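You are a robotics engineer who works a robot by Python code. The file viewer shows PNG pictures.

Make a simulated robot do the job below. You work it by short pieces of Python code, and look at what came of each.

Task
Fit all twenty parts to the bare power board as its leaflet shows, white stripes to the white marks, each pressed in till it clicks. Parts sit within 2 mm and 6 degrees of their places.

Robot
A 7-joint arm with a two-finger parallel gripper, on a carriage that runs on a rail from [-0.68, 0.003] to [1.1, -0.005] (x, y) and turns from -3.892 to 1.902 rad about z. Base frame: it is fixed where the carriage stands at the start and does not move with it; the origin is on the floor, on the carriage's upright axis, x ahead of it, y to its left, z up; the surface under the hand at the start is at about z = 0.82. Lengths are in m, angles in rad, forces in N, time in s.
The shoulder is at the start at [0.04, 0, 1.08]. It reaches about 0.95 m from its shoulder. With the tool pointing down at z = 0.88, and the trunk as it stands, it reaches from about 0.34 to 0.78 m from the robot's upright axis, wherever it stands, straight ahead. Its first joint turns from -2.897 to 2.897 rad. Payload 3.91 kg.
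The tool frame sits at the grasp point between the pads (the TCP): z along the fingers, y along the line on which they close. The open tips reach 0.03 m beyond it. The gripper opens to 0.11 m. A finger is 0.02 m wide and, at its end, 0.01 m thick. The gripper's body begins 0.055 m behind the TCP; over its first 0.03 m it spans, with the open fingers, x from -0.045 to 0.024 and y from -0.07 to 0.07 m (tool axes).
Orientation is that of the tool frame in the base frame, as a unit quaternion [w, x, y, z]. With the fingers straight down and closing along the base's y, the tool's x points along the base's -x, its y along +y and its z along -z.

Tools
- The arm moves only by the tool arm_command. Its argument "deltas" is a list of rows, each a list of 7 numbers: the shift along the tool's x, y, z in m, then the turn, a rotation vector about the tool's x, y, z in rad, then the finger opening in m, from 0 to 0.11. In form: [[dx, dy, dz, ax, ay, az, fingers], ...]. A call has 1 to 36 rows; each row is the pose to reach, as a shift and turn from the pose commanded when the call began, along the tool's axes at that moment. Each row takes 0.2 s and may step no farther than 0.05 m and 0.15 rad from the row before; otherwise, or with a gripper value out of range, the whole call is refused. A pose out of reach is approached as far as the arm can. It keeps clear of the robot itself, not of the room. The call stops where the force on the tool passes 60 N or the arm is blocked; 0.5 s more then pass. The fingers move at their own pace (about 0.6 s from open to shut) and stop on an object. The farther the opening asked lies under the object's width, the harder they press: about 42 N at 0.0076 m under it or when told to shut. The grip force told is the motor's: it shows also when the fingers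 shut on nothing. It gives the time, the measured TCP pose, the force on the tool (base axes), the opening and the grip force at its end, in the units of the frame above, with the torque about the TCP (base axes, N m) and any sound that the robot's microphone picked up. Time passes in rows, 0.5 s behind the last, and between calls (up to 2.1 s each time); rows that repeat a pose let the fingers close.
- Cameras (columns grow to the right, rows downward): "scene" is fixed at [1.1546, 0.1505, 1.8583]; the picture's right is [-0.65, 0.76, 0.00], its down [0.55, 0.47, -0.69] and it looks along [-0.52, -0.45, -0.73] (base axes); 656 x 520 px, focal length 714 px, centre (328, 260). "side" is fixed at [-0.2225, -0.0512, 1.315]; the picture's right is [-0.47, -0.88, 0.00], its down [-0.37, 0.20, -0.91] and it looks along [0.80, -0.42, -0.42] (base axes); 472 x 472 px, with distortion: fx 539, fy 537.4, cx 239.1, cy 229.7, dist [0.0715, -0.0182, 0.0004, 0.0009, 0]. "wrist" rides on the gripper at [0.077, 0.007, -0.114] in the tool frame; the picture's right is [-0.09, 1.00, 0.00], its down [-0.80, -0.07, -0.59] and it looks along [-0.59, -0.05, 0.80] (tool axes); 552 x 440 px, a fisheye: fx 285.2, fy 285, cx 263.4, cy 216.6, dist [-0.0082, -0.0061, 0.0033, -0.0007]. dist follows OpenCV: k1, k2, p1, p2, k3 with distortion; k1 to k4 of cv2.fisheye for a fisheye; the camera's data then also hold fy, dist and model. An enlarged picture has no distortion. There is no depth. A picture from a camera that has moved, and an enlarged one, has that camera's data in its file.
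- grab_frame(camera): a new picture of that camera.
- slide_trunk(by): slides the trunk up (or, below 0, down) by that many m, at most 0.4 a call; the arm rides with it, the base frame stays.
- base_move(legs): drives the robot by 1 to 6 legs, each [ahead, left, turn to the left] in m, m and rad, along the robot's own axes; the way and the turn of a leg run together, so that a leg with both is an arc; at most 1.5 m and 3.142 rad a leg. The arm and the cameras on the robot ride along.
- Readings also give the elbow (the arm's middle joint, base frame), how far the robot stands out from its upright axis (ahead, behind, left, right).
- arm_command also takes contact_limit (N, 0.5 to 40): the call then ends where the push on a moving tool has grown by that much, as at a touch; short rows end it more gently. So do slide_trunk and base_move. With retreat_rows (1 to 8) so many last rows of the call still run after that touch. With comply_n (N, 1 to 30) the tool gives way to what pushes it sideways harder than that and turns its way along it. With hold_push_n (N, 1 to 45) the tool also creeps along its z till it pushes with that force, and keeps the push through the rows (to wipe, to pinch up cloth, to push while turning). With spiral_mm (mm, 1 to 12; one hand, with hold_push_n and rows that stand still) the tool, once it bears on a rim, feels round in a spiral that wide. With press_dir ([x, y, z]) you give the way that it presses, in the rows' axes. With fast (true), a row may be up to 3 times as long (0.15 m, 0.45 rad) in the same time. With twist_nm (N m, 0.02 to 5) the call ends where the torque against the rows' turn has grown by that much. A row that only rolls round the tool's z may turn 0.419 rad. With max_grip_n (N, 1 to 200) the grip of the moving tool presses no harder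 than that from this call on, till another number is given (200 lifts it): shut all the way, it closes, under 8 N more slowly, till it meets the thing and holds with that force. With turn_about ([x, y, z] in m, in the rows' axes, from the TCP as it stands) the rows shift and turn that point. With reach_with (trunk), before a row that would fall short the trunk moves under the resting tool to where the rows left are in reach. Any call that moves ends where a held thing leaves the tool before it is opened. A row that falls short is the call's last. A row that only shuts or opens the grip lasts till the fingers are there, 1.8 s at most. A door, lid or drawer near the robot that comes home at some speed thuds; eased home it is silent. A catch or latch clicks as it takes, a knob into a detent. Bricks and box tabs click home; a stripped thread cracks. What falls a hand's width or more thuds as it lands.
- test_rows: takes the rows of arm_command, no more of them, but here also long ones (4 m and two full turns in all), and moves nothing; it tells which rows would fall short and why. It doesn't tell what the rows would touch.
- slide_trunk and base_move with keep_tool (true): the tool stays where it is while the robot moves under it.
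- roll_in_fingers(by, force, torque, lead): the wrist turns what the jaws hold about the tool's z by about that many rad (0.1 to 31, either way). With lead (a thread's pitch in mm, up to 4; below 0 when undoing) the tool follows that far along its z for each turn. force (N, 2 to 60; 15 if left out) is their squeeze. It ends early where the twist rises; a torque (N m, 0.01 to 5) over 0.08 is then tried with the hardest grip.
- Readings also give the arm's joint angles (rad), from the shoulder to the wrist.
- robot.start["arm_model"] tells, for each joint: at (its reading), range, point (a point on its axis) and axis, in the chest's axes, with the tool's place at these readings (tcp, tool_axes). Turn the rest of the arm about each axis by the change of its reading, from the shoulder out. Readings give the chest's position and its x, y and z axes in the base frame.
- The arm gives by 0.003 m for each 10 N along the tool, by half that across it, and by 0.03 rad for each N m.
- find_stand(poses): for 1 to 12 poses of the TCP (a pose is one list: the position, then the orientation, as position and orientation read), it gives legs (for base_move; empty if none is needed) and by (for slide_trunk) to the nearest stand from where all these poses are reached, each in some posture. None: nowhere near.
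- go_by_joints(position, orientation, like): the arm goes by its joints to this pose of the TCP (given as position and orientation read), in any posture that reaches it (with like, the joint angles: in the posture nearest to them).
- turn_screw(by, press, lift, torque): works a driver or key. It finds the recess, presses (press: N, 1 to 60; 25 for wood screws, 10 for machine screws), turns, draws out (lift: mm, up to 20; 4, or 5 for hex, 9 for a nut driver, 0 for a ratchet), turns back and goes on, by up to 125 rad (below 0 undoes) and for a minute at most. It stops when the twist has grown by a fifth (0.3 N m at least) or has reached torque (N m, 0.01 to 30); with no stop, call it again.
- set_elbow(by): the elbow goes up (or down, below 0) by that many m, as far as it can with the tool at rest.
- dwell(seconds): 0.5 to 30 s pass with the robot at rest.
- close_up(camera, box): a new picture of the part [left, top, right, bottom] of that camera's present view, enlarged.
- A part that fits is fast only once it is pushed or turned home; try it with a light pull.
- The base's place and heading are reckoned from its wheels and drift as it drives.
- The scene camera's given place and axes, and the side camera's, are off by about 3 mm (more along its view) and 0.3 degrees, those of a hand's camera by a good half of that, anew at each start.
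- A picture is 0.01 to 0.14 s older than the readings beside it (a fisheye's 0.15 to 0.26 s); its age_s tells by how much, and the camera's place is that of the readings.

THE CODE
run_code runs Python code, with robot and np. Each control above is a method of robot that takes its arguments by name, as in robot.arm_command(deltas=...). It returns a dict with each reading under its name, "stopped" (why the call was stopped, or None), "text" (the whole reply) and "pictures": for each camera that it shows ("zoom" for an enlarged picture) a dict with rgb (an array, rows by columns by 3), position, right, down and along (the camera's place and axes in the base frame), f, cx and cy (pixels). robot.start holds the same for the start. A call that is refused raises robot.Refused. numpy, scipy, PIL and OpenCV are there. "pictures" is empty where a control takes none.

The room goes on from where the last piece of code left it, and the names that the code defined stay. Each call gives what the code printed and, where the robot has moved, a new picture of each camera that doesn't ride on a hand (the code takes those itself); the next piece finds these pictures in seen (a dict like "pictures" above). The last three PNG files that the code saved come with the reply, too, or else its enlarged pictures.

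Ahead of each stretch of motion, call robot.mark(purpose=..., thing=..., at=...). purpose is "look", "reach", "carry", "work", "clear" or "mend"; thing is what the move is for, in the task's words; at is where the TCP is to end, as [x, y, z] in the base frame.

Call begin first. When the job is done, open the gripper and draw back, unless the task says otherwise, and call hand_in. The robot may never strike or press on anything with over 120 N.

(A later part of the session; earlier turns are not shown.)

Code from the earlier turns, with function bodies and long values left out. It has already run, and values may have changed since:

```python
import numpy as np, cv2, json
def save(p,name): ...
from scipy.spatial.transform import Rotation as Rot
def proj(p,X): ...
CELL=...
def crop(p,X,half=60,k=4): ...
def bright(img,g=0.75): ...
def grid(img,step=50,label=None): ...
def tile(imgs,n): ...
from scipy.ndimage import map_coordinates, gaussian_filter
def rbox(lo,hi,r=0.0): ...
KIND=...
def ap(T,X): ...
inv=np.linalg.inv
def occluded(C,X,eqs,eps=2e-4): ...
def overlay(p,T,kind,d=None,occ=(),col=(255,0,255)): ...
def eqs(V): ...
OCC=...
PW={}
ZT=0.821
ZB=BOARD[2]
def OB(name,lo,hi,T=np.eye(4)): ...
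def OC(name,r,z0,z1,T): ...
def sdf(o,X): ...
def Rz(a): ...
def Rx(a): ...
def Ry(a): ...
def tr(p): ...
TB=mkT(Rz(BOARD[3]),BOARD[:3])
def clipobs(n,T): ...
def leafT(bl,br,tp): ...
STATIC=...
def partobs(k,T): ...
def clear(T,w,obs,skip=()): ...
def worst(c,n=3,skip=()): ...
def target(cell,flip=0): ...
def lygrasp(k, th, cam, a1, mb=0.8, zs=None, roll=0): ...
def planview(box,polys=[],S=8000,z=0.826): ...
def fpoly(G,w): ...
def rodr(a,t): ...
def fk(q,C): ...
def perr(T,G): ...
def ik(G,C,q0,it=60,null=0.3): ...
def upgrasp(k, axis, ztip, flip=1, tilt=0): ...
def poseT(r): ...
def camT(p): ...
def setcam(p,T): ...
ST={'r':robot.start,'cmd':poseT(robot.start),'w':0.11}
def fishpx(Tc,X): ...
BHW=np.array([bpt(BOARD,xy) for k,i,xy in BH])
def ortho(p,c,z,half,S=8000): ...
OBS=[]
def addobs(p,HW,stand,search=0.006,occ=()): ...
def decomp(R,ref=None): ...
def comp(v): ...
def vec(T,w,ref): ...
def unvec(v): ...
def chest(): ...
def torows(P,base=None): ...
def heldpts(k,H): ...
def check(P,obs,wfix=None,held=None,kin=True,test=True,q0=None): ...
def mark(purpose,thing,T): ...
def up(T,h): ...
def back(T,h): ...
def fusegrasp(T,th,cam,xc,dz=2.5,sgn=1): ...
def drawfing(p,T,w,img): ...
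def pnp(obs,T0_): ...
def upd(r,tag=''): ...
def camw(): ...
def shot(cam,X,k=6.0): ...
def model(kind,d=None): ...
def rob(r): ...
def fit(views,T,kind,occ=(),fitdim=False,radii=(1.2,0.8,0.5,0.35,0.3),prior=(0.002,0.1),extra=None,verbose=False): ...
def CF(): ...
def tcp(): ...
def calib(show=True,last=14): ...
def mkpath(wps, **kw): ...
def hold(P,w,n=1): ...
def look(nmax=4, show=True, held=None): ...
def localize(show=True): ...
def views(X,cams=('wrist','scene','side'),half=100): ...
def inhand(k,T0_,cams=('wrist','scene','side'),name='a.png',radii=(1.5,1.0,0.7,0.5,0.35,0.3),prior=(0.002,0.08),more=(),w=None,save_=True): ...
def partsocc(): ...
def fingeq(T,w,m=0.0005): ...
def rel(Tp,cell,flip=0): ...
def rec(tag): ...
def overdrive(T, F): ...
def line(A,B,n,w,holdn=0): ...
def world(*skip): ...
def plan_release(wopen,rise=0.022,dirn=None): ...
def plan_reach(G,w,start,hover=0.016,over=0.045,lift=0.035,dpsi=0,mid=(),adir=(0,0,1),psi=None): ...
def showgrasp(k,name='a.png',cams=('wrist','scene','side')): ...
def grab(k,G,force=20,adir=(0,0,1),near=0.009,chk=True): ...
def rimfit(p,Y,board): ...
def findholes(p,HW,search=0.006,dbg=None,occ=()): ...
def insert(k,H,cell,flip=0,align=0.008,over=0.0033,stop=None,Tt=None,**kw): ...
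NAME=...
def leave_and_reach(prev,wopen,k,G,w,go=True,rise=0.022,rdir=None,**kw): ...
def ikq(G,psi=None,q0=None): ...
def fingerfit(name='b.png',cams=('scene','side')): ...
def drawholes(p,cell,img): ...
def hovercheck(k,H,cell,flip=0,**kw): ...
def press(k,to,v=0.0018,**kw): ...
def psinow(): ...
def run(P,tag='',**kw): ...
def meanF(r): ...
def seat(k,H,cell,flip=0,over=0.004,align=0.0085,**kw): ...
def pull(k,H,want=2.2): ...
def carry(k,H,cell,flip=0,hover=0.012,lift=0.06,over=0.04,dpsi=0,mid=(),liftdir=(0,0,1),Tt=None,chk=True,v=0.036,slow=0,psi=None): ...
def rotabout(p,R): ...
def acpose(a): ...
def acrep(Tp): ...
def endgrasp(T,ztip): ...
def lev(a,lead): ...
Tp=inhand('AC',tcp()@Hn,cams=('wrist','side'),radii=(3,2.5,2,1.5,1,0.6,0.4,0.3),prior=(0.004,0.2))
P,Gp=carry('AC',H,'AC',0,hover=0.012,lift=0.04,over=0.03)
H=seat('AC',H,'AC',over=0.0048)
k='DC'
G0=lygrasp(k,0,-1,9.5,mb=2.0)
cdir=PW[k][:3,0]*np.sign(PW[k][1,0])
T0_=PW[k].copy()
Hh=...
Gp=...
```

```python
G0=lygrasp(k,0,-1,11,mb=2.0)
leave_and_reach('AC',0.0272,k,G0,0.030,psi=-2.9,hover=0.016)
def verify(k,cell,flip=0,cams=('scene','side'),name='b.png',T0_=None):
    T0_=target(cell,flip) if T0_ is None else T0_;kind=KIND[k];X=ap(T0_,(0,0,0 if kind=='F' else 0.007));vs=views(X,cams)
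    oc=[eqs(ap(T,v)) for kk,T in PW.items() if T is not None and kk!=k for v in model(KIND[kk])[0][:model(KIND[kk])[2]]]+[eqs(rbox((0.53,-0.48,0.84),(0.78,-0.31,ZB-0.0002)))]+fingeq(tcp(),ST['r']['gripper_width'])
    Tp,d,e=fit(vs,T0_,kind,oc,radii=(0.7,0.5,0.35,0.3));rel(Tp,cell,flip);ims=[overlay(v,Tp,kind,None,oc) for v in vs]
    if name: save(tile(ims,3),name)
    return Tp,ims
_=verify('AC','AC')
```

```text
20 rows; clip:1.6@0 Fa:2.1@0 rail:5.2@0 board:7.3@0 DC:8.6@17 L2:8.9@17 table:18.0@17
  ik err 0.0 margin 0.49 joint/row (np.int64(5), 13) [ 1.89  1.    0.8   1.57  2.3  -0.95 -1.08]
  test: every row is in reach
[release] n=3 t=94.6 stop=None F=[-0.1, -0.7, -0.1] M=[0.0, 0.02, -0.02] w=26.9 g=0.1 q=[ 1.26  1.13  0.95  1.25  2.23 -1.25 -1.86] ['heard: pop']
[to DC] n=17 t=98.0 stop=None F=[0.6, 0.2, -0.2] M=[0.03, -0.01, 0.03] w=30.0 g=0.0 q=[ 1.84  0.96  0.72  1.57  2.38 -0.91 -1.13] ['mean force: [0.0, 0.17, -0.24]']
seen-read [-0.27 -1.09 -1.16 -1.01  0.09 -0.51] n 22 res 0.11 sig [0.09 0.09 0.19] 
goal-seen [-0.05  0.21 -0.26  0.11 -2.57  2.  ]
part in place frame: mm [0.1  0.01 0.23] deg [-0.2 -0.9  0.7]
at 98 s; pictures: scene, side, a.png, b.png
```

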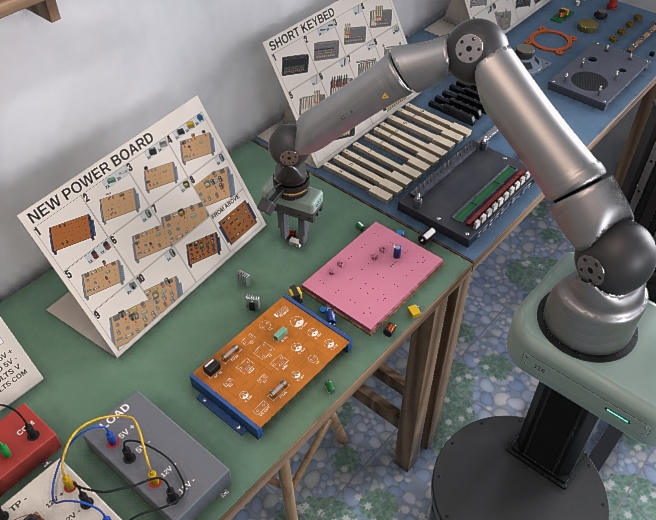

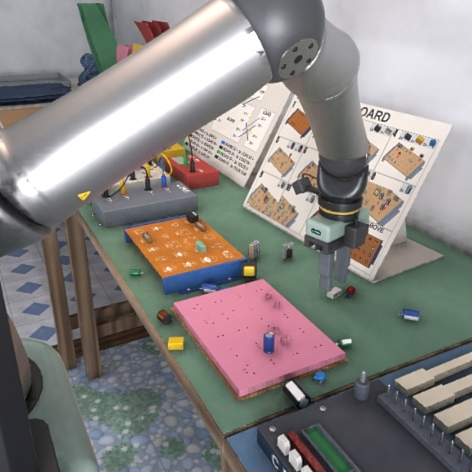

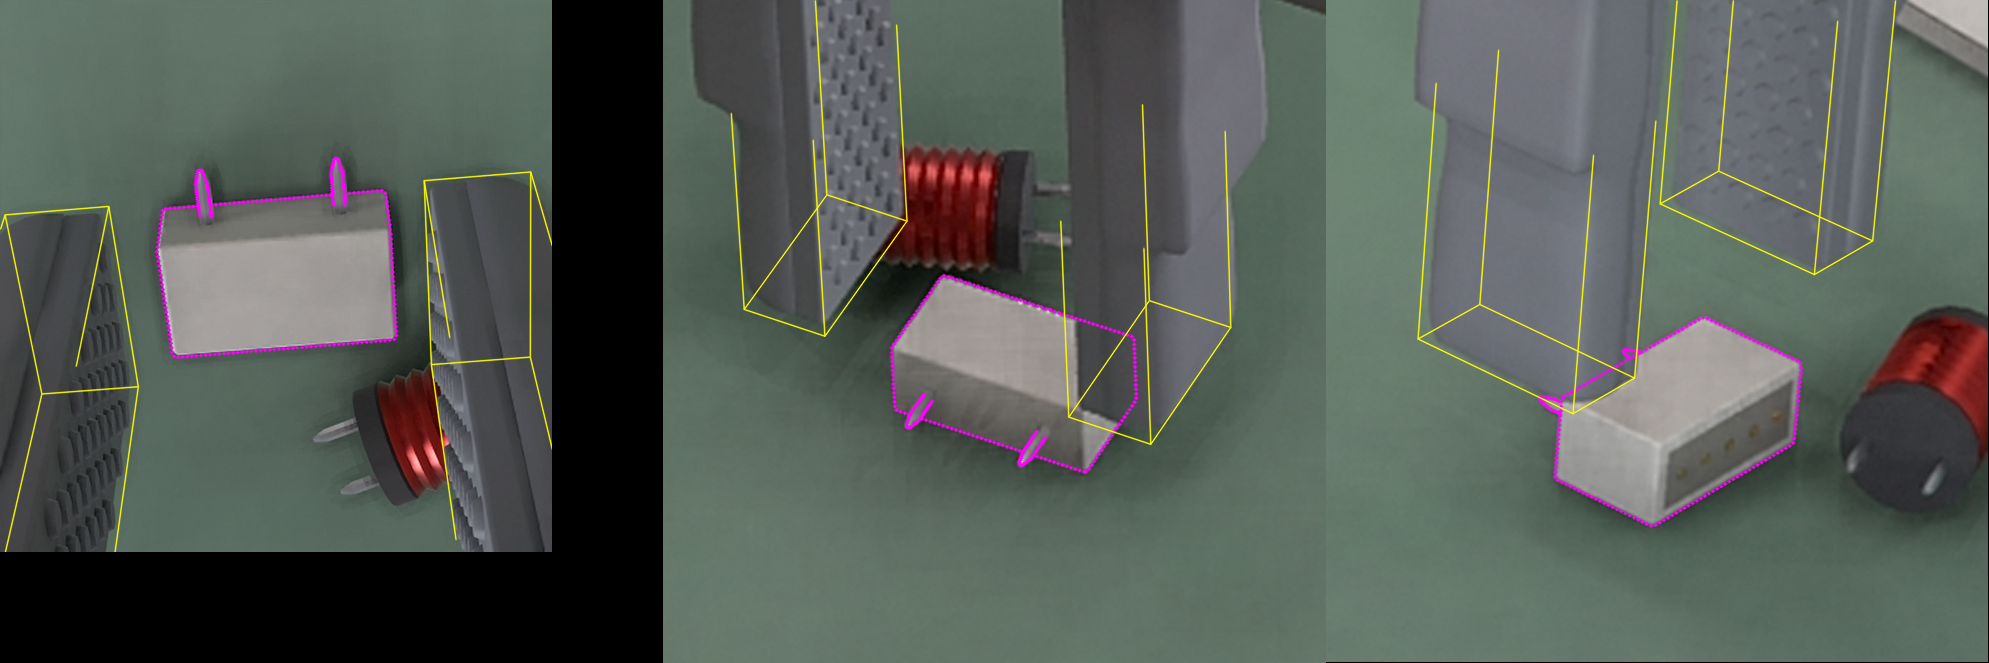

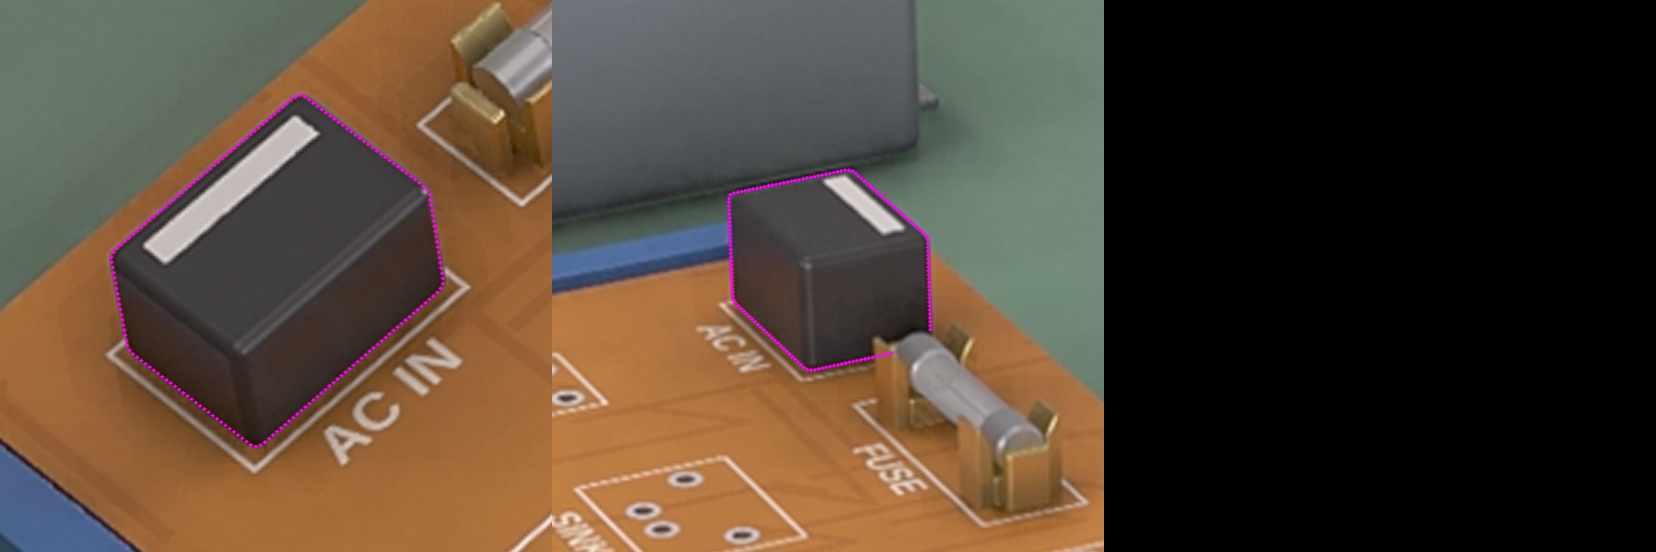

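```python
def plan_release(wopen,rise=0.022,dirn=None):
    cmd=ST['goal'];s=vec(cmd,wopen,psinow());top=up(cmd,rise) if dirn is None else tr(np.array(dirn)*rise)@cmd
    P=np.vstack([s,s,s,mkpath([dict(T=top,w=wopen)],start=s,v0=0.003,vend=0.014)]);return P,cmd
k='DC';T0_=PW[k].copy();PW[k]=tr(cdir*0.030)@T0_;G=lygrasp(k,35,-1,17.2,mb=0.3)
P=mkpath([dict(T=G0,r=0.002,v=0.007),dict(T=tr(cdir*0.033)@G0,r=0.0005,v=0.008),dict(T=tr(cdir*0.030)@up(G0,0.002),r=0.001,v=0.003),dict(T=up(G,0.005))],v0=0.003,vend=0.0012);P=hold(P,0.030,2)
check(P,world(k))
mark('work',NAME[k],G);r=run(P,'slide DC');look()
def refit(k,cams=('wrist','scene','side'),radii=(3,2.5,2,1.5,1,0.6,0.4,0.3),prior=(0.004,0.2),more=()):
    X=ap(PW[k],(0,0,0.006));vs=views(X,cams);oc=fingeq(tcp(),ST['r']['gripper_width'])+OCC+list(more);Tp,d,e=fit(vs,PW[k],KIND[k],oc,radii=radii,prior=prior)
    print('refit',k,(perr(PW[k],Tp)[:3]*1000).round(2),np.degrees(perr(PW[k],Tp)[3:]).round(1),round(e,3));PW[k]=Tp
    save(tile([drawfing(v,tcp(),ST['r']['gripper_width'],overlay(v,Tp,KIND[k],None,oc)) for v in vs],3),'a.png')
refit('DC')
```

```text
18 rows; table:2.0@2 L2:4.4@1 foambase:28.2@6 foam:32.2@6 fclip:47.8@6 leaflet:55.5@1 table*:57.0@15
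  ik err 0.0 margin 0.40 joint/row (np.int64(5), 13) [ 2.33  1.38  1.22  1.56  2.42 -1.03 -1.4 ]
  test: every row is in reach
[slide DC] n=18 t=101.7 stop=None F=[-0.3, 0.4, 0.1] M=[-0.03, -0.04, 0.0] w=30.0 g=0.1 q=[ 2.29  1.31  1.12  1.56  2.54 -0.98 -1.48] ['mean force: [0.17, 0.18, -0.4]']
seen-read [ 0.33 -2.08 -0.7  -0.99  1.26 -0.82] n 27 res 0.08 sig [0.1  0.06 0.16] 
goal-seen [-0.82  0.82  1.26 -0.55 -3.93 -2.15]
refit DC [ 0.62 -1.72 -0.08] [-0.3  0.3  0.1] 0.044
at 102 s; pictures: scene, side, a.png
```

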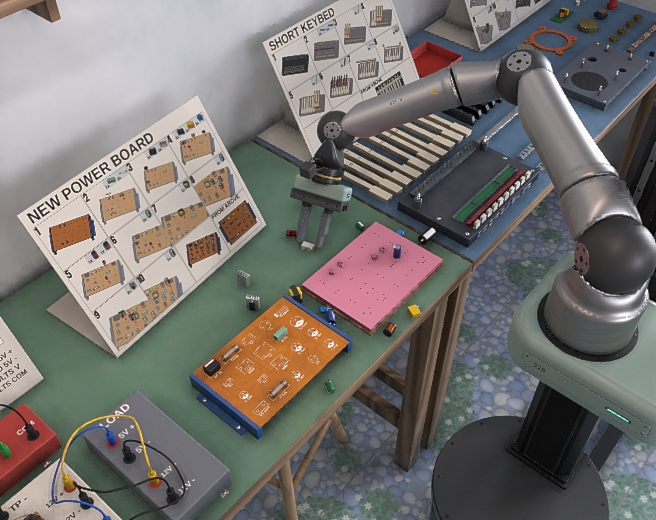

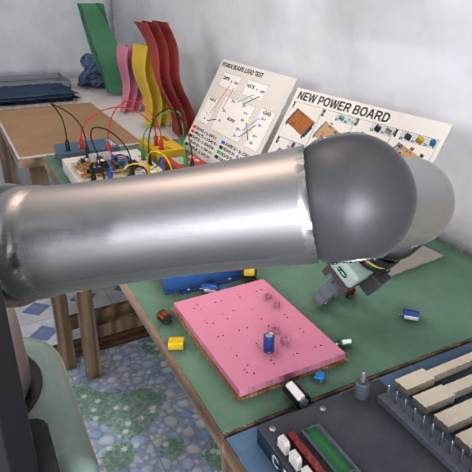

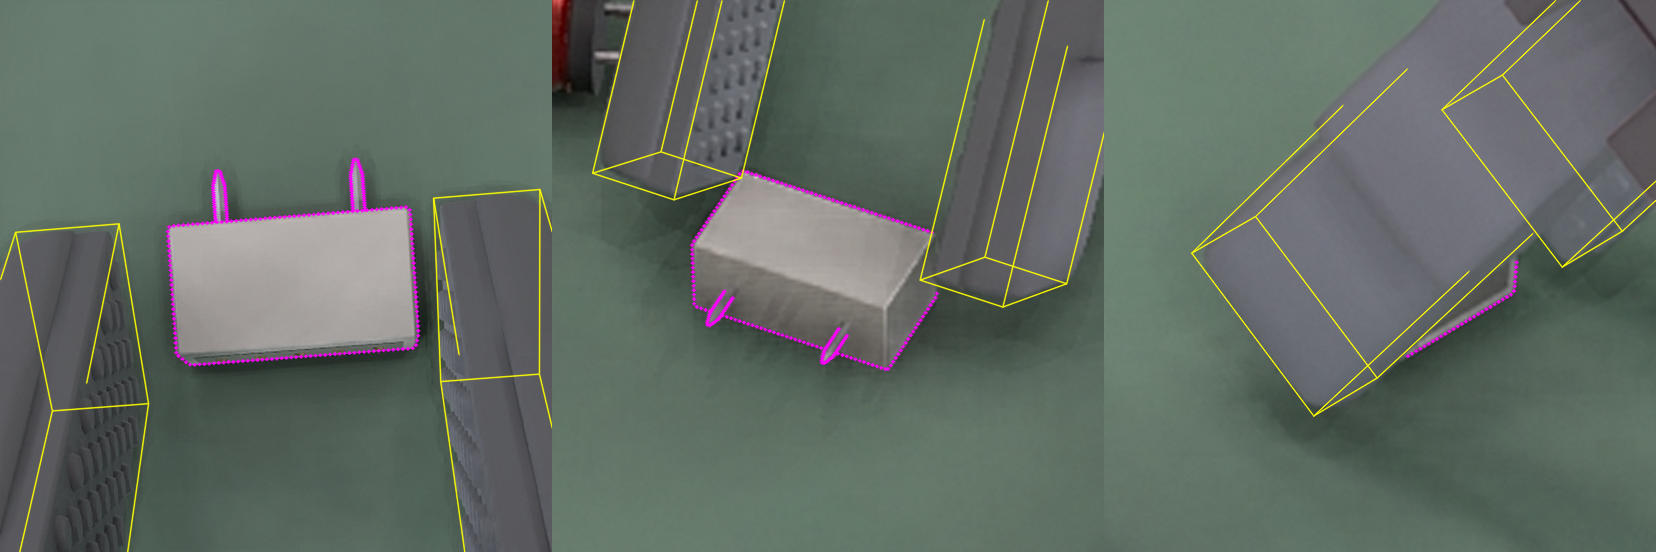

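```python
def grab(k,G,force=22,adir=(0,0,1),near=0.009,chk=True):
    w=ST['w'];d=(tcp()[:3,3]-G[:3,3])@np.array(adir)
    P=mkpath(([dict(T=tr(np.array(adir)*near)@G,r=0.003,v=0.007)] if d>near+0.001 else [])+[dict(T=G,v=0.004)],v0=0.003,vend=0.001);P=hold(P,w,1)
    if chk: check(P,world(k),kin=False,test=False)
    mark('reach',NAME[KIND[k]],G);P=hold(P,0.0,1);r=run(P,'grip '+k,max_grip_n=force);Tk=PW[k];PW[k]=None
    look(held=(k,inv(tcp())@Tk));rec('grip '+k);return Tk
G=lygrasp('DC',35,-1,17.2,mb=0.4);Tk=grab('DC',G)
Tp=inhand('DC',Tk);H=inv(tcp())@Tp;print(H)
print(worst(clear(target('DC')@inv(H),0.0235,world()),4))
P,Gp=carry('DC',H,'DC',0,hover=0.012,psi=-1.57)
```

```text
3 rows; table:0.4@1 L2:5.0@1 foambase:35.7@1 foam:38.3@0 table*:52.1@1 Ba*:54.5@1 Ga*:57.3@1
[grip DC] n=4 t=102.8 stop=None F=[-0.7, -0.3, 2.2] M=[0.0, -0.05, -0.01] w=23.0 g=14.2 q=[ 2.29  1.32  1.12  1.55  2.54 -0.98 -1.49] ['mean force: [0.2, -0.1, 0.59]']
seen-read [ 0.12 -2.08 -1.11  0.89  0.59 -0.28] n 24 res 0.09 sig [0.1  0.07 0.17] 
goal-seen [ 0.86  0.42 -0.51  0.81  8.02 -0.06]
fit DC shift [ 0.12 -0.15 -0.03] rot(part axes, deg) [-0.4 -0.3  0.2] res 0.043
[[-0.0051  0.589  -0.8081  0.0069]
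 [ 1.      0.0007 -0.0057 -0.0001]
 [-0.0028 -0.8081 -0.589   0.0373]
 [ 0.      0.      0.      1.    ]]
['clip:1.4', 'board:1.6', 'rail:2.9', 'Fb:4.1']
22 rows; clip:6.0@19 held-board:6.0@19 Fb:8.2@19 held-table:8.7@0 table:9.7@0 L2:10.6@0 rail:11.9@19
  ik err 0.0 margin 0.35 joint/row (np.int64(4), 11) [ 0.54  0.8   0.28  1.96  1.48 -1.05 -0.53]
  test: every row is in reach
at 103 s; pictures: scene, side, a.png
```

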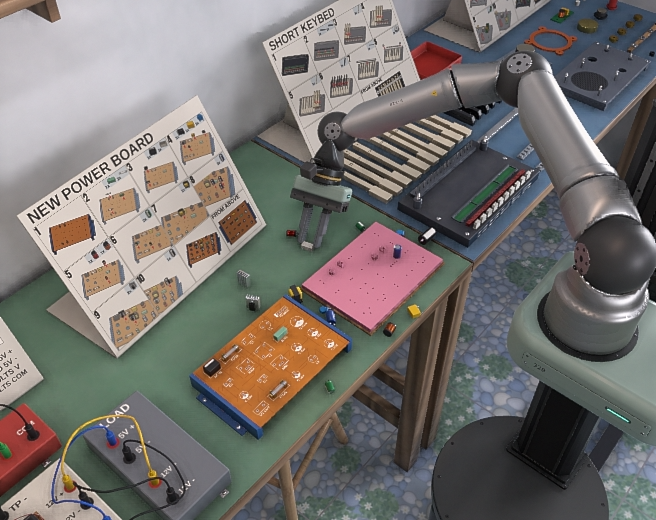

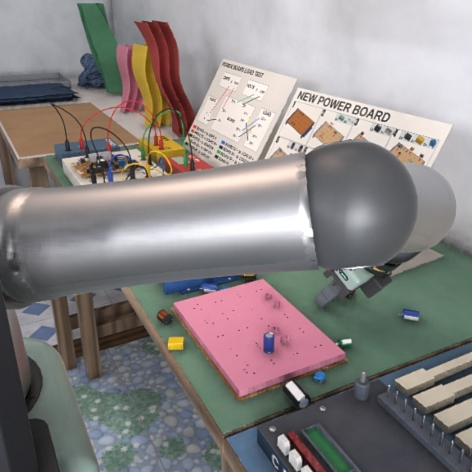

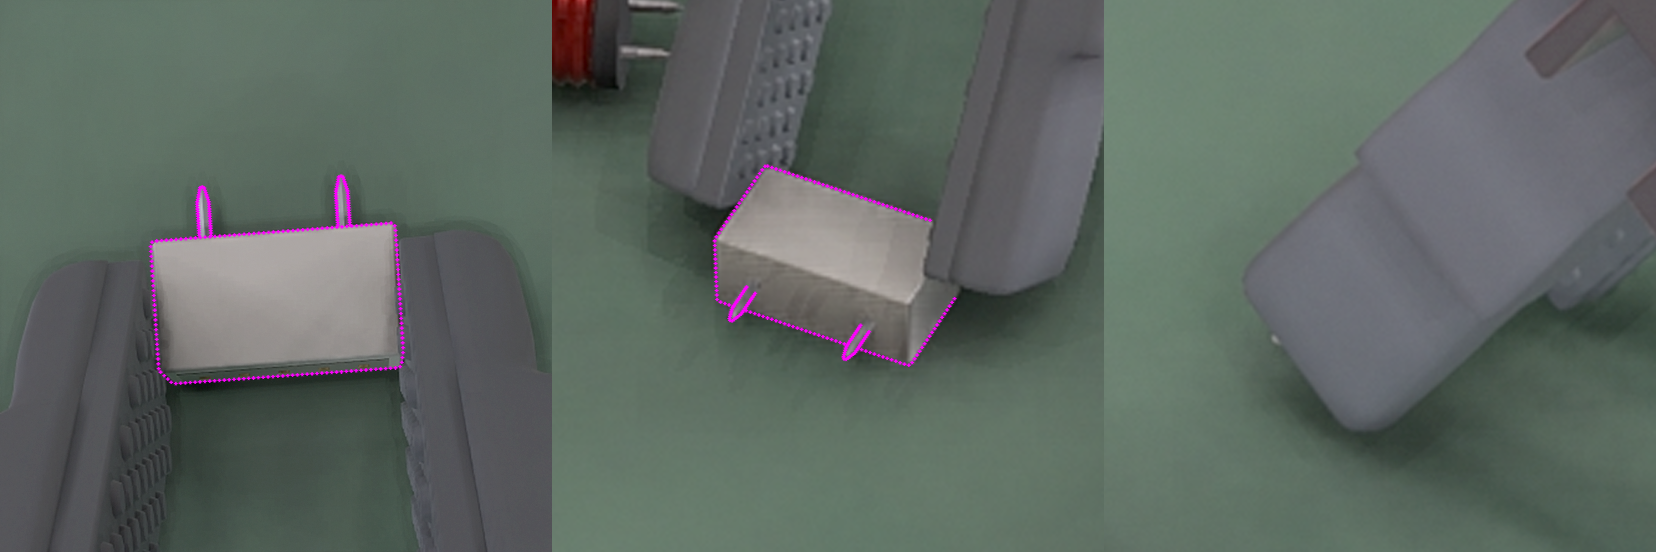

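```python
mark('carry',NAME['DC'],Gp);r=run(P,'carry DC')
H=hovercheck('DC',H,'DC')
ims=[cv2.resize(ST['full'],(552,440))]+[bright(shot('wrist',X,kk)['rgb'],0.55) for X,kk in(((0.6,-0.39,0.83),4),((0.72,-0.39,0.83),4))]
save(tile(ims,3),'b.png')
```

```text
[carry DC] n=22 t=107.3 stop=None F=[0.9, 0.4, -1.4] M=[-0.02, -0.04, -0.01] w=23.0 g=20.5 q=[ 0.7   0.85  0.49  1.96  1.4  -1.19 -0.55] ['mean force: [0.05, 0.14, 0.01]']
seen-read [ 0.34 -1.44 -0.97  0.13 -1.89  0.54] n 6 res 0.12 sig [0.11 0.07 0.2 ] 
goal-seen [-0.13 -0.11  1.82  3.38 -3.47 -1.93]
fit DC shift [0.   0.15 0.06] rot(part axes, deg) [ 0.6 -0.3  0.6] res 0.054
part in place frame: mm [ 0.09  0.17 10.34] deg [ 0.4 -0.1  0.7]
pin tips off holes [array([0.1 , 0.29, 4.35]), array([0.1 , 0.12, 4.32])]
at 107 s; pictures: scene, side, a.png, b.png
```

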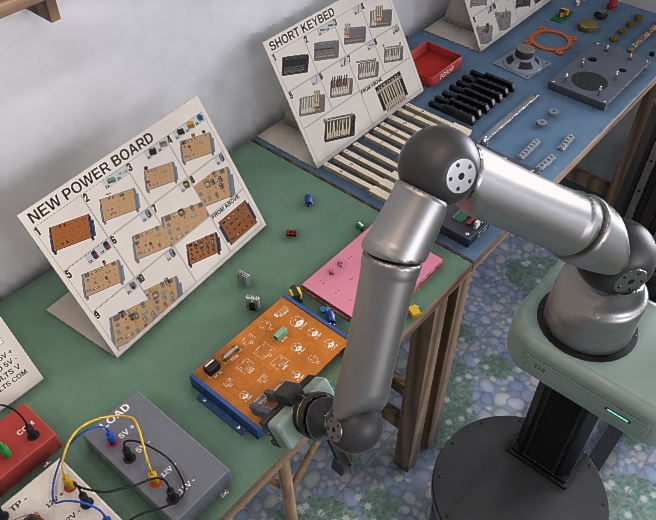

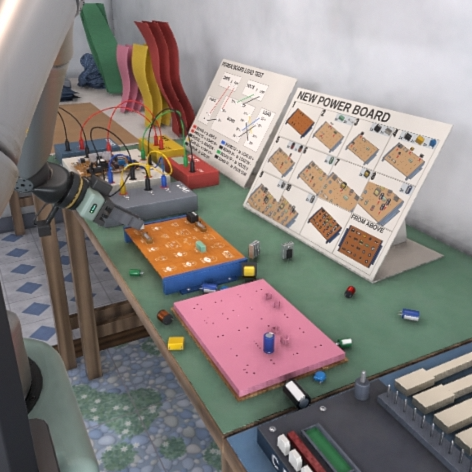

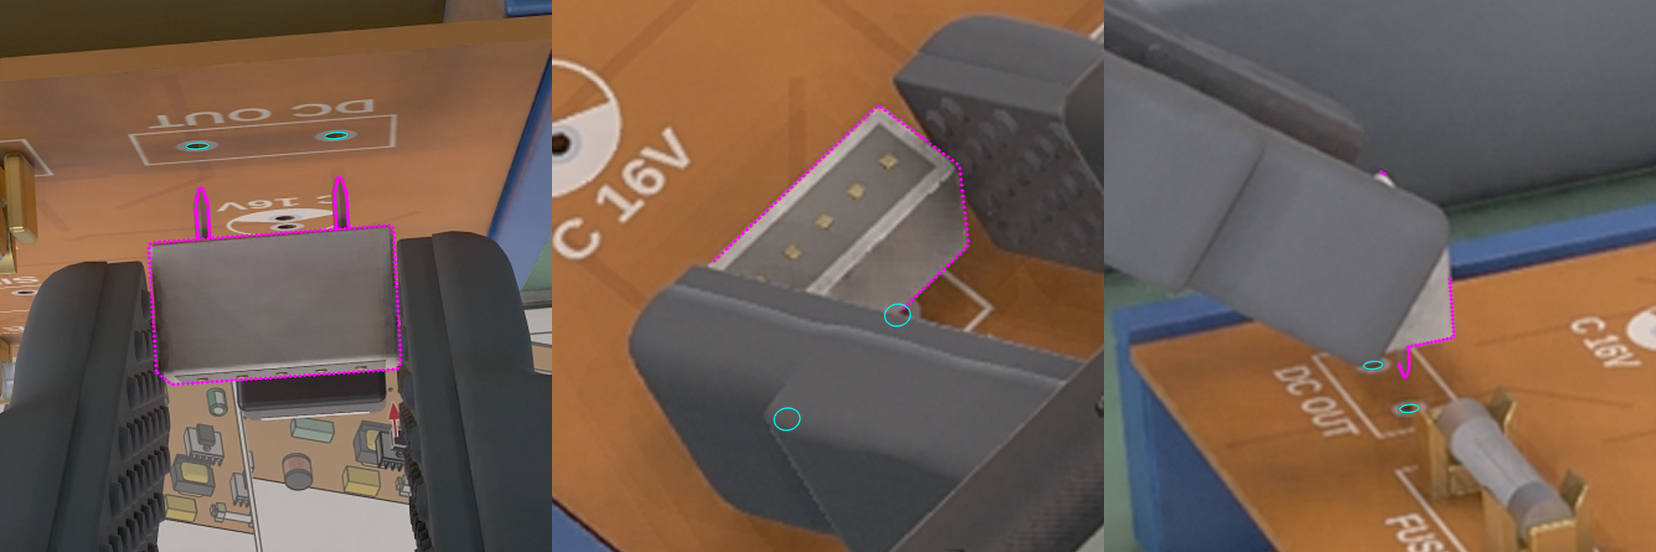

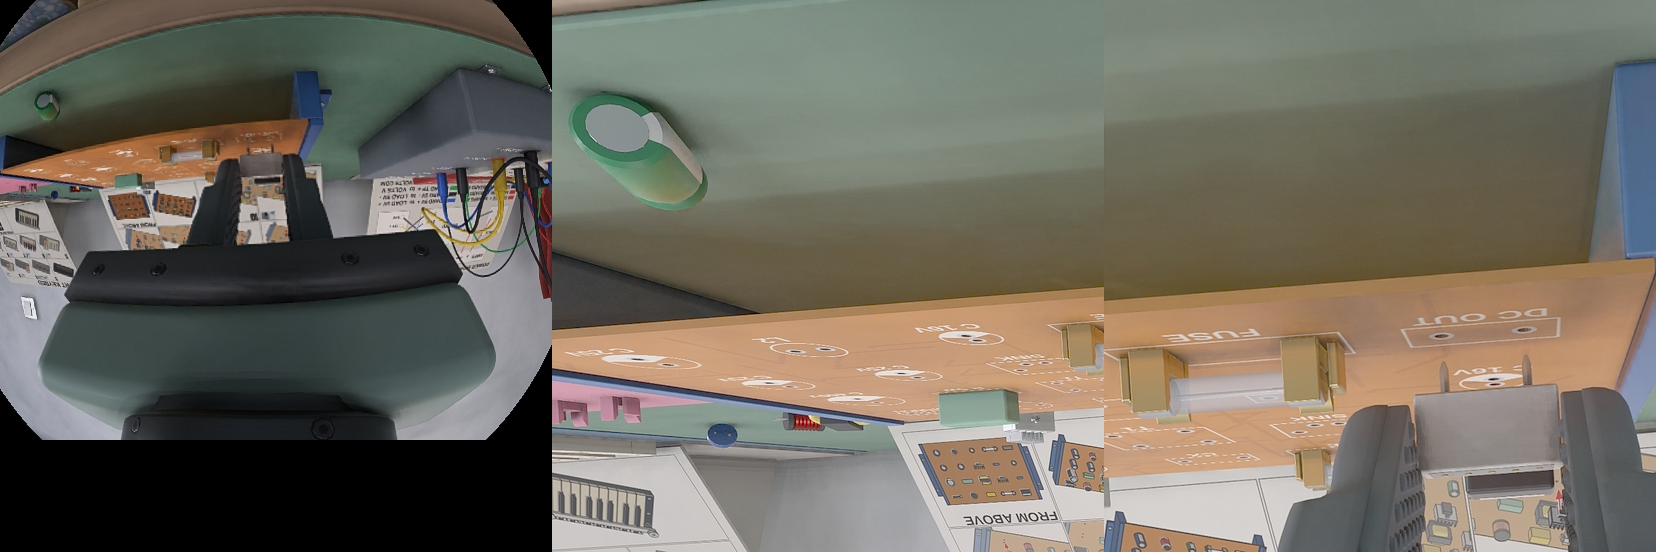

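```python
H=seat('DC',H,'DC',over=0.004)
ims=[bright(shot('wrist',X,kk)['rgb'],0.5) for X,kk in(((0.58,-0.43,0.825),6),((0.66,-0.43,0.825),6),((0.74,-0.43,0.825),6))]
save(tile(ims,3),'b.png')
c=camw()[:3,3];print('camera',c,'sees table to y=',-0.314+(-0.314-c[1])*(0.849-ZT)/(c[2]-0.849))
```

```text
[insert DC] n=10 t=109.4 stop=None F=[-0.1, -2.6, 8.3] M=[-0.16, -0.01, 0.01] w=23.0 g=19.7 q=[ 0.7   0.89  0.49  1.94  1.38 -1.22 -0.52] ['mean force: [0.22, -1.71, 8.38]', 'heard: snap']
[pull DC] n=5 t=110.5 stop=None F=[3.4, -5.1, -2.7] M=[-0.04, -0.1, 0.06] w=23.0 g=20.2 q=[ 0.7   0.88  0.49  1.95  1.39 -1.21 -0.53] ['mean force: [3.24, -4.25, -2.76]']
no holes seen
fit DC shift [ 0.04 -0.44 -0.09] rot(part axes, deg) [-3.2  0.2  0.7] res 0.024
part in place frame: mm [-0.73  2.93  0.77] deg [-2.9 -0.   0.8]
pin tips off holes [array([-0.72,  2.72, -5.22]), array([-0.72,  2.54, -5.22])]
SEATED
camera [ 0.7512 -0.1717  0.8852] sees table to y= -0.4240972190216003
at 111 s; pictures: scene, side, a.png, b.png
```

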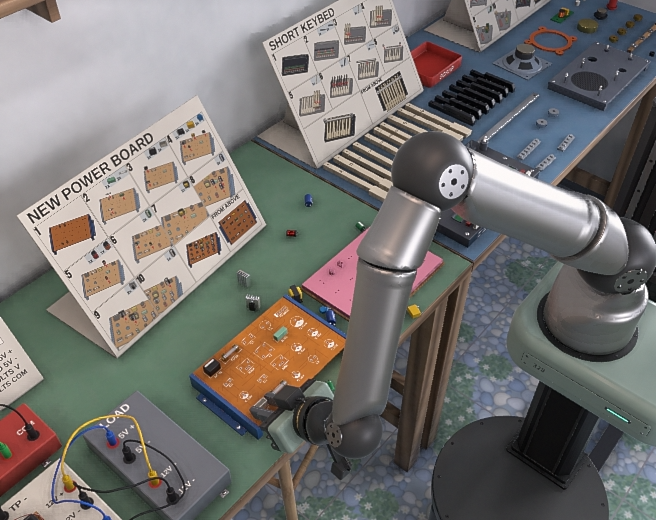

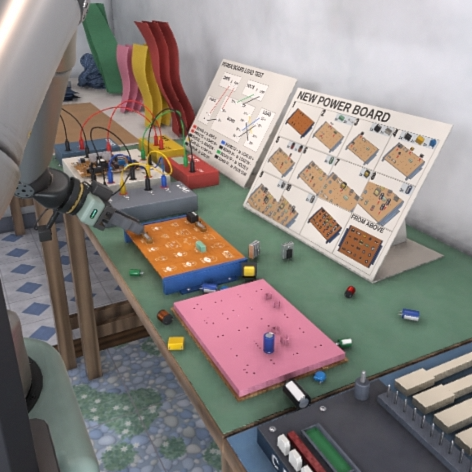

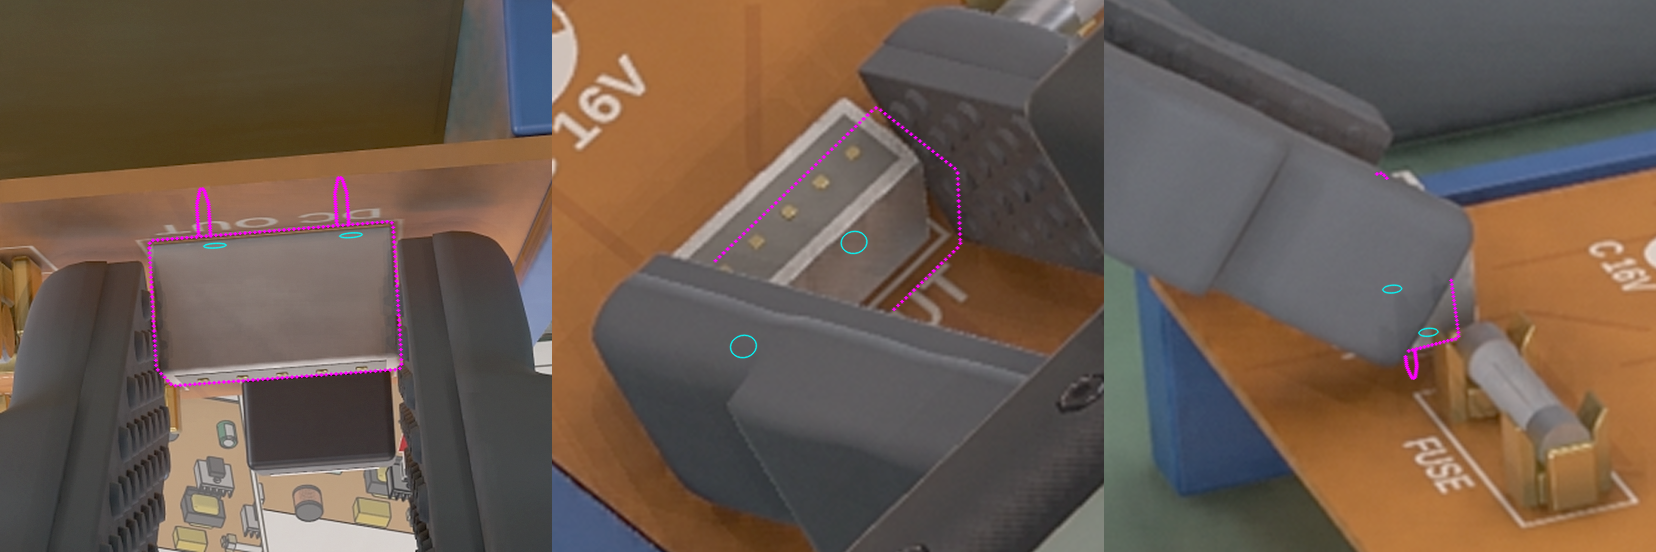

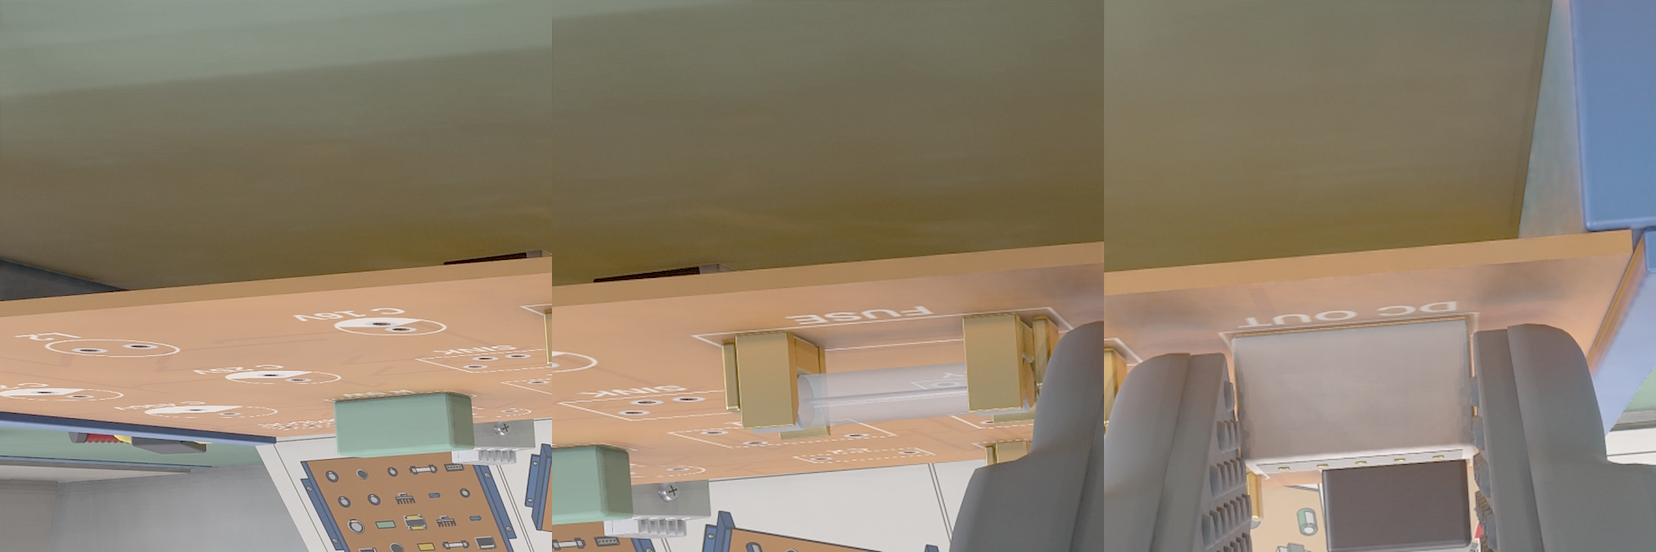

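```python
PW['DC']=target('DC')
def grazeholes(p,HW,search=30):
    uv=proj(p,HW);Hh,Ww=p['rgb'].shape[:2];m=(uv[:,0]>search+12)&(uv[:,0]<Ww-search-12)&(uv[:,1]>search+6)&(uv[:,1]<Hh-search-6)
    if m.sum()<2: return []
    g=np.log(p['rgb'][...,2].astype(float)+10);g0=np.log(p['rgb'][...,0].astype(float)+10);g=(g+g0)/2
    d=gaussian_filter(g,(3,8))-gaussian_filter(g,(0.9,3));P=HW[m];U=np.round(uv[m]).astype(int)
    tot=sum(np.clip(d[v-search:v+search+1,u-search:u+search+1],0,0.3) for u,v in U);iy,ix=np.unravel_index(gaussian_filter(tot,(0.7,1.5)).argmax(),tot.shape);out=[]
    for X,(u,v) in zip(P,U+[ix-search,iy-search]):
        sub=d[v-2:v+3,u-4:u+5];jy,jx=np.unravel_index(sub.argmax(),sub.shape)
        if sub.max()<0.12: continue
        v+=jy-2;u+=jx-4;pa=np.clip(d[v-3:v+4,u-7:u+8]-0.4*d[v,u],0,None);yy,xx=np.mgrid[-3:4,-7:8];out.append((X,np.array([u+(pa*xx).sum()/pa.sum(),v+(pa*yy).sum()/pa.sum()])))
    return out
def look_graze(targets,name='a.png'):
    ST['fix']=np.eye(4);OBS[:]=[o for o in OBS if o[2].tobytes()!=ST['raw'].tobytes()];ims=[]
    oc=fingeq(tcp(),ST['r']['gripper_width'],0.002)+partsocc()+[eqs(ap(target(c),rbox((-.02,-.006,-.007),(.02,.006,.004)))) for c in('F1','F2')]
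    HW=BHW[~occluded(camw()[:3,3],BHW+[0,0,0.0003],oc)]
    for X in targets:
        p=shot('wrist',X);o=grazeholes(p,HW);im=p['rgb'].copy()
        if o: OBS.append((1,{k:p[k] for k in('f','cx','cy')},p['raw'],np.array([a for a,b in o]),np.array([b for a,b in o])))
        for Xh,uv in o: cv2.ellipse(im,tuple(np.round(uv).astype(int)),(12,5),0,0,360,(0,255,0),1)
        ims.append(im)
    localize();return ims
ims=look_graze([(0.585,-0.36,ZB),(0.64,-0.36,ZB),(0.68,-0.39,ZB)])
save(tile(ims,3),'a.png')
BV=[shot('wrist',(0.635,-0.425,0.823))]
c=crop(BV[0],np.array((0.635,-0.425,0.823)),120,4);save(grid(bright(c['rgb'],0.45)),'b.png');BC=[c]
```

```text
seen-read [ 0.92 -2.89 -0.75 -2.52 -2.66  2.68] n 23 res 0.41 sig [0.11 0.09 0.16] 
goal-seen [-0.01 -0.33  0.34 -3.16  6.63 -4.36]
at 111 s; pictures: a.png, b.png
```

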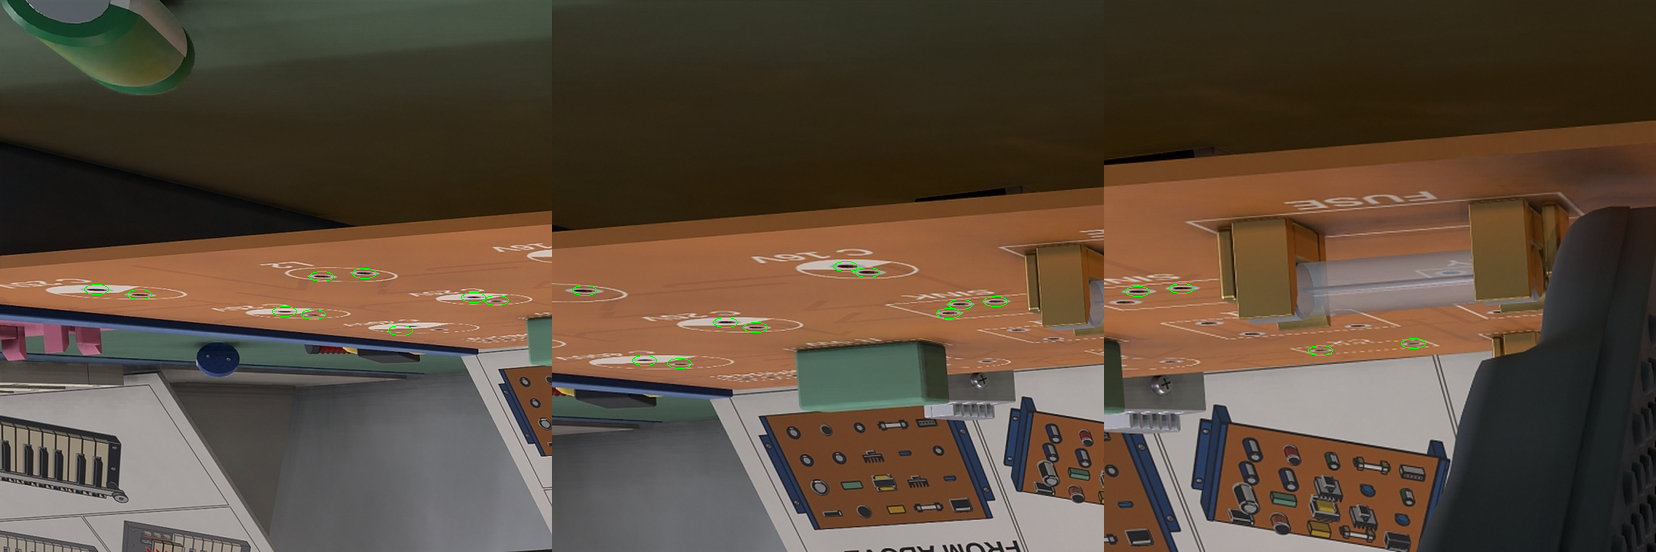

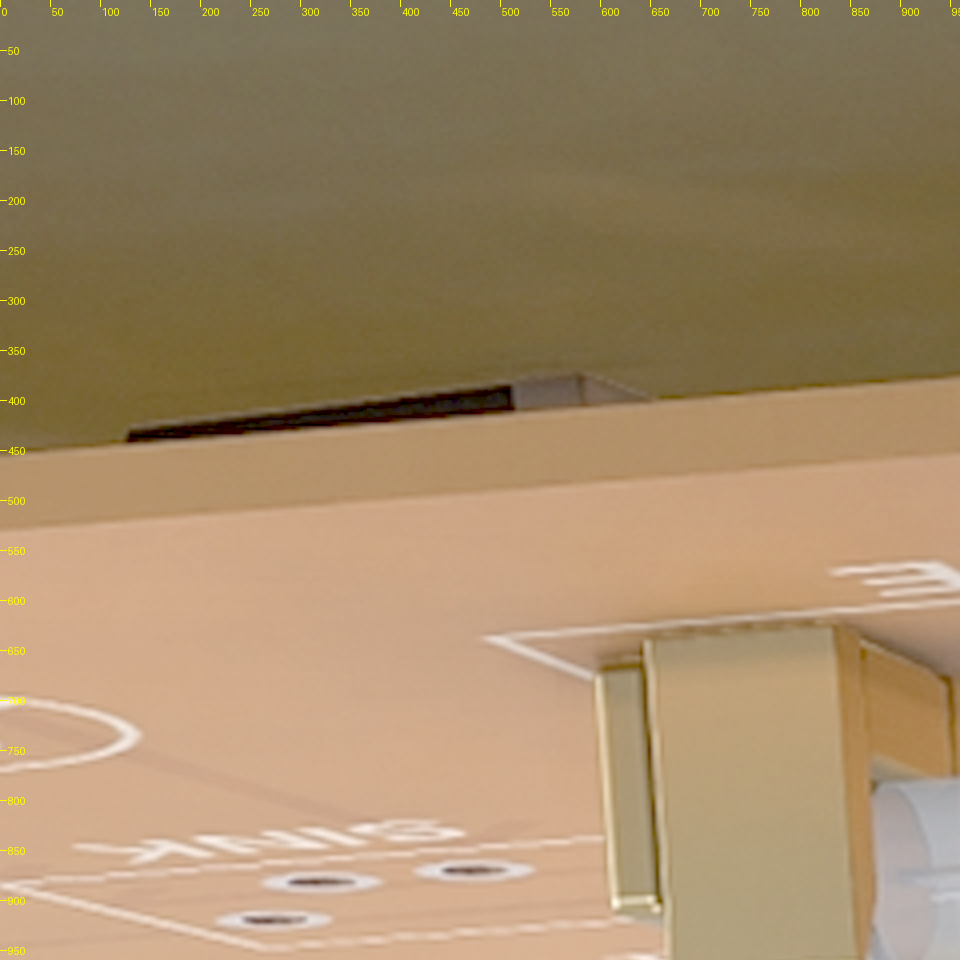

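```python
import time
for o in STATIC: 
    T=inv(o[2]); print(o[0],o[1],(T[:3,3]*1000).round(0),(np.array(o[3])*1000).round(1), np.degrees(Rot.from_matrix(T[:3,:3]).as_rotvec()).round(1))
for k in CELL: print(k,(target(k)[:3,3]*1000).round(1))
print(TB.round(4))
for k,T in PW.items():
    if T is not None: print(k,(T[:3,3]*1000).round(1),T[:3,2].round(2),T[:3,0].round(2))
print(ST['r']['text'])
a=robot.grab_frame(camera='scene')['pictures']['scene'];b=robot.grab_frame(camera='side')['pictures']['side'];c=robot.grab_frame(camera='wrist')['pictures']['wrist']
save(cv2.resize(a['rgb'],None,fx=2,fy=2),'a.png');save(cv2.resize(b['rgb'],None,fx=2,fy=2),'b.png');save(cv2.resize(c['rgb'],None,fx=2,fy=2),'c.png')
```

```text
table b [ 300. -580.  790.] [1300.   320.5   30.5] [0. 0. 0.]
foam b [ 371. -391.  828.] [116.  84.   7.] [ 0.   0.  -0.3]
foambase b [ 371. -391.  823.] [120.   88.    1.8] [ 0.   0.  -0.3]
board b [ 656. -394.  850.] [114.  80.   1.] [ 0.   0.  -0.3]
rail b [ 540. -392.  837.] [ 4.  81.5 16.1] [ 0.   0.  -0.3]
rail b [ 772. -393.  837.] [ 4.  81.5 16.1] [ 0.   0.  -0.3]
foot b [ 530. -391.  823.] [ 6.  55.5  2.3] [ 0.   0.  -0.3]
foot b [ 782. -392.  823.] [ 6.  55.5  2.3] [ 0.   0.  -0.3]
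leaflet b [ 618. -709.  954.] [208.7   3.5 150.2] [29.5  1.2  4.8]
leaflet2 b [ -25. -770.  953.] [211.1   3.5 150.4] [29.4 -0.1 -0.4]
wall b [  300. -1050.  1000.] [1300.  150. 1000.] [0. 0. 0.]
keybed b [  42. -380.  832.] [142.   89.5  12. ] [0. 0. 0.]
keypost c [ 169. -430.  854.] [ 9. 14.] [0. 0. 0.]
keypost c [ 169. -430.  861.] [ 3.  21.5] [0. 0. 0.]
keypins b [  42. -456.  856.] [122.5   9.5  16. ] [0. 0. 0.]
keytop b [  38. -328.  851.] [117.5  32.5  11. ] [0. 0. 0.]
keys b [  40. -592.  828.] [140.   92.5   8. ] [0. 0. 0.]
load b [ 911. -402.  841.] [ 59.  112.5  21. ] [0. 0. 0.]
plugs b [1062. -390.  895.] [137.5 100.   75. ] [0. 0. 0.]
BR [ 569.4 -450.4  850.9]
L1 [ 612.4 -450.7  850.9]
CX [ 655.4 -450.9  850.9]
F1 [ 698.4 -451.1  858.1]
AC [ 741.4 -451.3  850.9]
C400 [ 569.5 -412.4  850.9]
R [ 612.5 -412.7  850.9]
T1 [ 655.5 -412.9  850.9]
S1 [ 698.5 -413.1  850.9]
CY1 [ 741.5 -413.3  850.9]
C25b [ 569.7 -374.4  850.9]
C25a [ 612.7 -374.7  850.9]
S2 [ 655.7 -374.9  850.9]
CY2 [ 698.7 -375.1  850.9]
C16a [ 741.7 -375.3  850.9]
C25c [ 569.9 -336.4  850.9]
L2 [ 612.9 -336.7  850.9]
C16b [ 655.9 -336.9  850.9]
F2 [ 698.9 -337.1  858.1]
DC [ 741.9 -337.3  850.9]
[[ 1.      0.0048  0.      0.6556]
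 [-0.0048  1.     -0.     -0.3939]
 [-0.      0.      1.      0.8509]
 [ 0.      0.      0.      1.    ]]
R [ 612.6 -412.7  851. ] [-0.   -0.01  1.  ] [ 1. -0.  0.]
DC [ 741.9 -337.3  850.9] [0. 0. 1.] [ 1. -0.  0.]
CX [ 388.3 -271.   826.6] [ 0.89 -0.46 -0.  ] [-0.46 -0.89 -0.  ]
CYa [ 236.2 -414.3  824.1] [ 0.52 -0.86 -0.01] [-0.86 -0.52  0.  ]
L1 [ 452.3 -284.8  829.8] [ 0.98  0.22 -0.01] [ 0.21 -0.94  0.26]
L2 [ 383.7 -581.9  828. ] [ 0.56 -0.83 -0.01] [-0.83 -0.56 -0.03]
Gb [ 621.7 -294.5  827.1] [0.51 0.86 0.02] [ 0.29 -0.19  0.94]
Ba [ 299.4 -622.2  828.7] [-0.73 -0.68  0.  ] [-0.14  0.16  0.98]
Ga [ 283.4 -485.6  827.3] [-0.26 -0.97 -0.01] [ 0.8  -0.22  0.56]
CYb [ 496.1 -400.2  825. ] [ 0.58 -0.81 -0.07] [ 0.81  0.58 -0.01]
Bb [ 517.6 -373.7  829. ] [-0.65 -0.76  0.01] [-0.17  0.15  0.97]
Bc [ 307.7 -380.4  836.1] [ 0.   -0.01  1.  ] [-0.88 -0.47 -0.  ]
K [ 235.6 -369.3  831.9] [-1.    0.04  0.02] [-0.03 -0.92  0.38]
AC [ 741.4 -451.3  850.9] [0. 0. 1.] [ 1. -0.  0.]
T1 [ 517.4 -464.2  827.1] [-0. -0.  1.] [0.46 0.89 0.  ]
Sa [ 548.  -566.9  827. ] [-0.01  0.01  1.  ] [-0.08  1.   -0.01]
Sb [ 585.2 -509.7  827. ] [-0. -0.  1.] [ 0.47 -0.88 -0.  ]
Fa [ 698.4 -451.1  858.1] [0. 0. 1.] [ 1. -0.  0.]
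Fb [ 698.9 -337.1  858.1] [0. 0. 1.] [ 1. -0.  0.]
time: 110.5
position: [0.7447, -0.3125, 0.8781]
orientation: [0.318, 0.631, 0.628, -0.325]
ft_force: [3.4, -5.1, -2.7]
mean force: [3.24, -4.25, -2.76]
moment: [-0.04, -0.1, 0.06]
gripper_width: 0.023
grasp_force: 20.2
joint angles: [0.703, 0.881, 0.494, 1.948, 1.388, -1.208, -0.527]
elbow: [0.5503, -0.1943, 1.295]
joints allow a turn about the tool's z of: [3.84, -2.443]
trunk travel left (down, up): [-0.525, 0.065]
robot x, y, heading: [0.2566, 0.0062, -0.01]
stands out: [1.052, 1.148, 0.235, 0.338]
chest position: [0.2589, -0.0027, 1.0798]
chest axes: [[1.0, -0.0059, -0.0003], [0.0059, 1.0, 0.0003], [0.0003, -0.0003, 1.0]]
at 111 s; pictures: a.png, b.png, c.png
```

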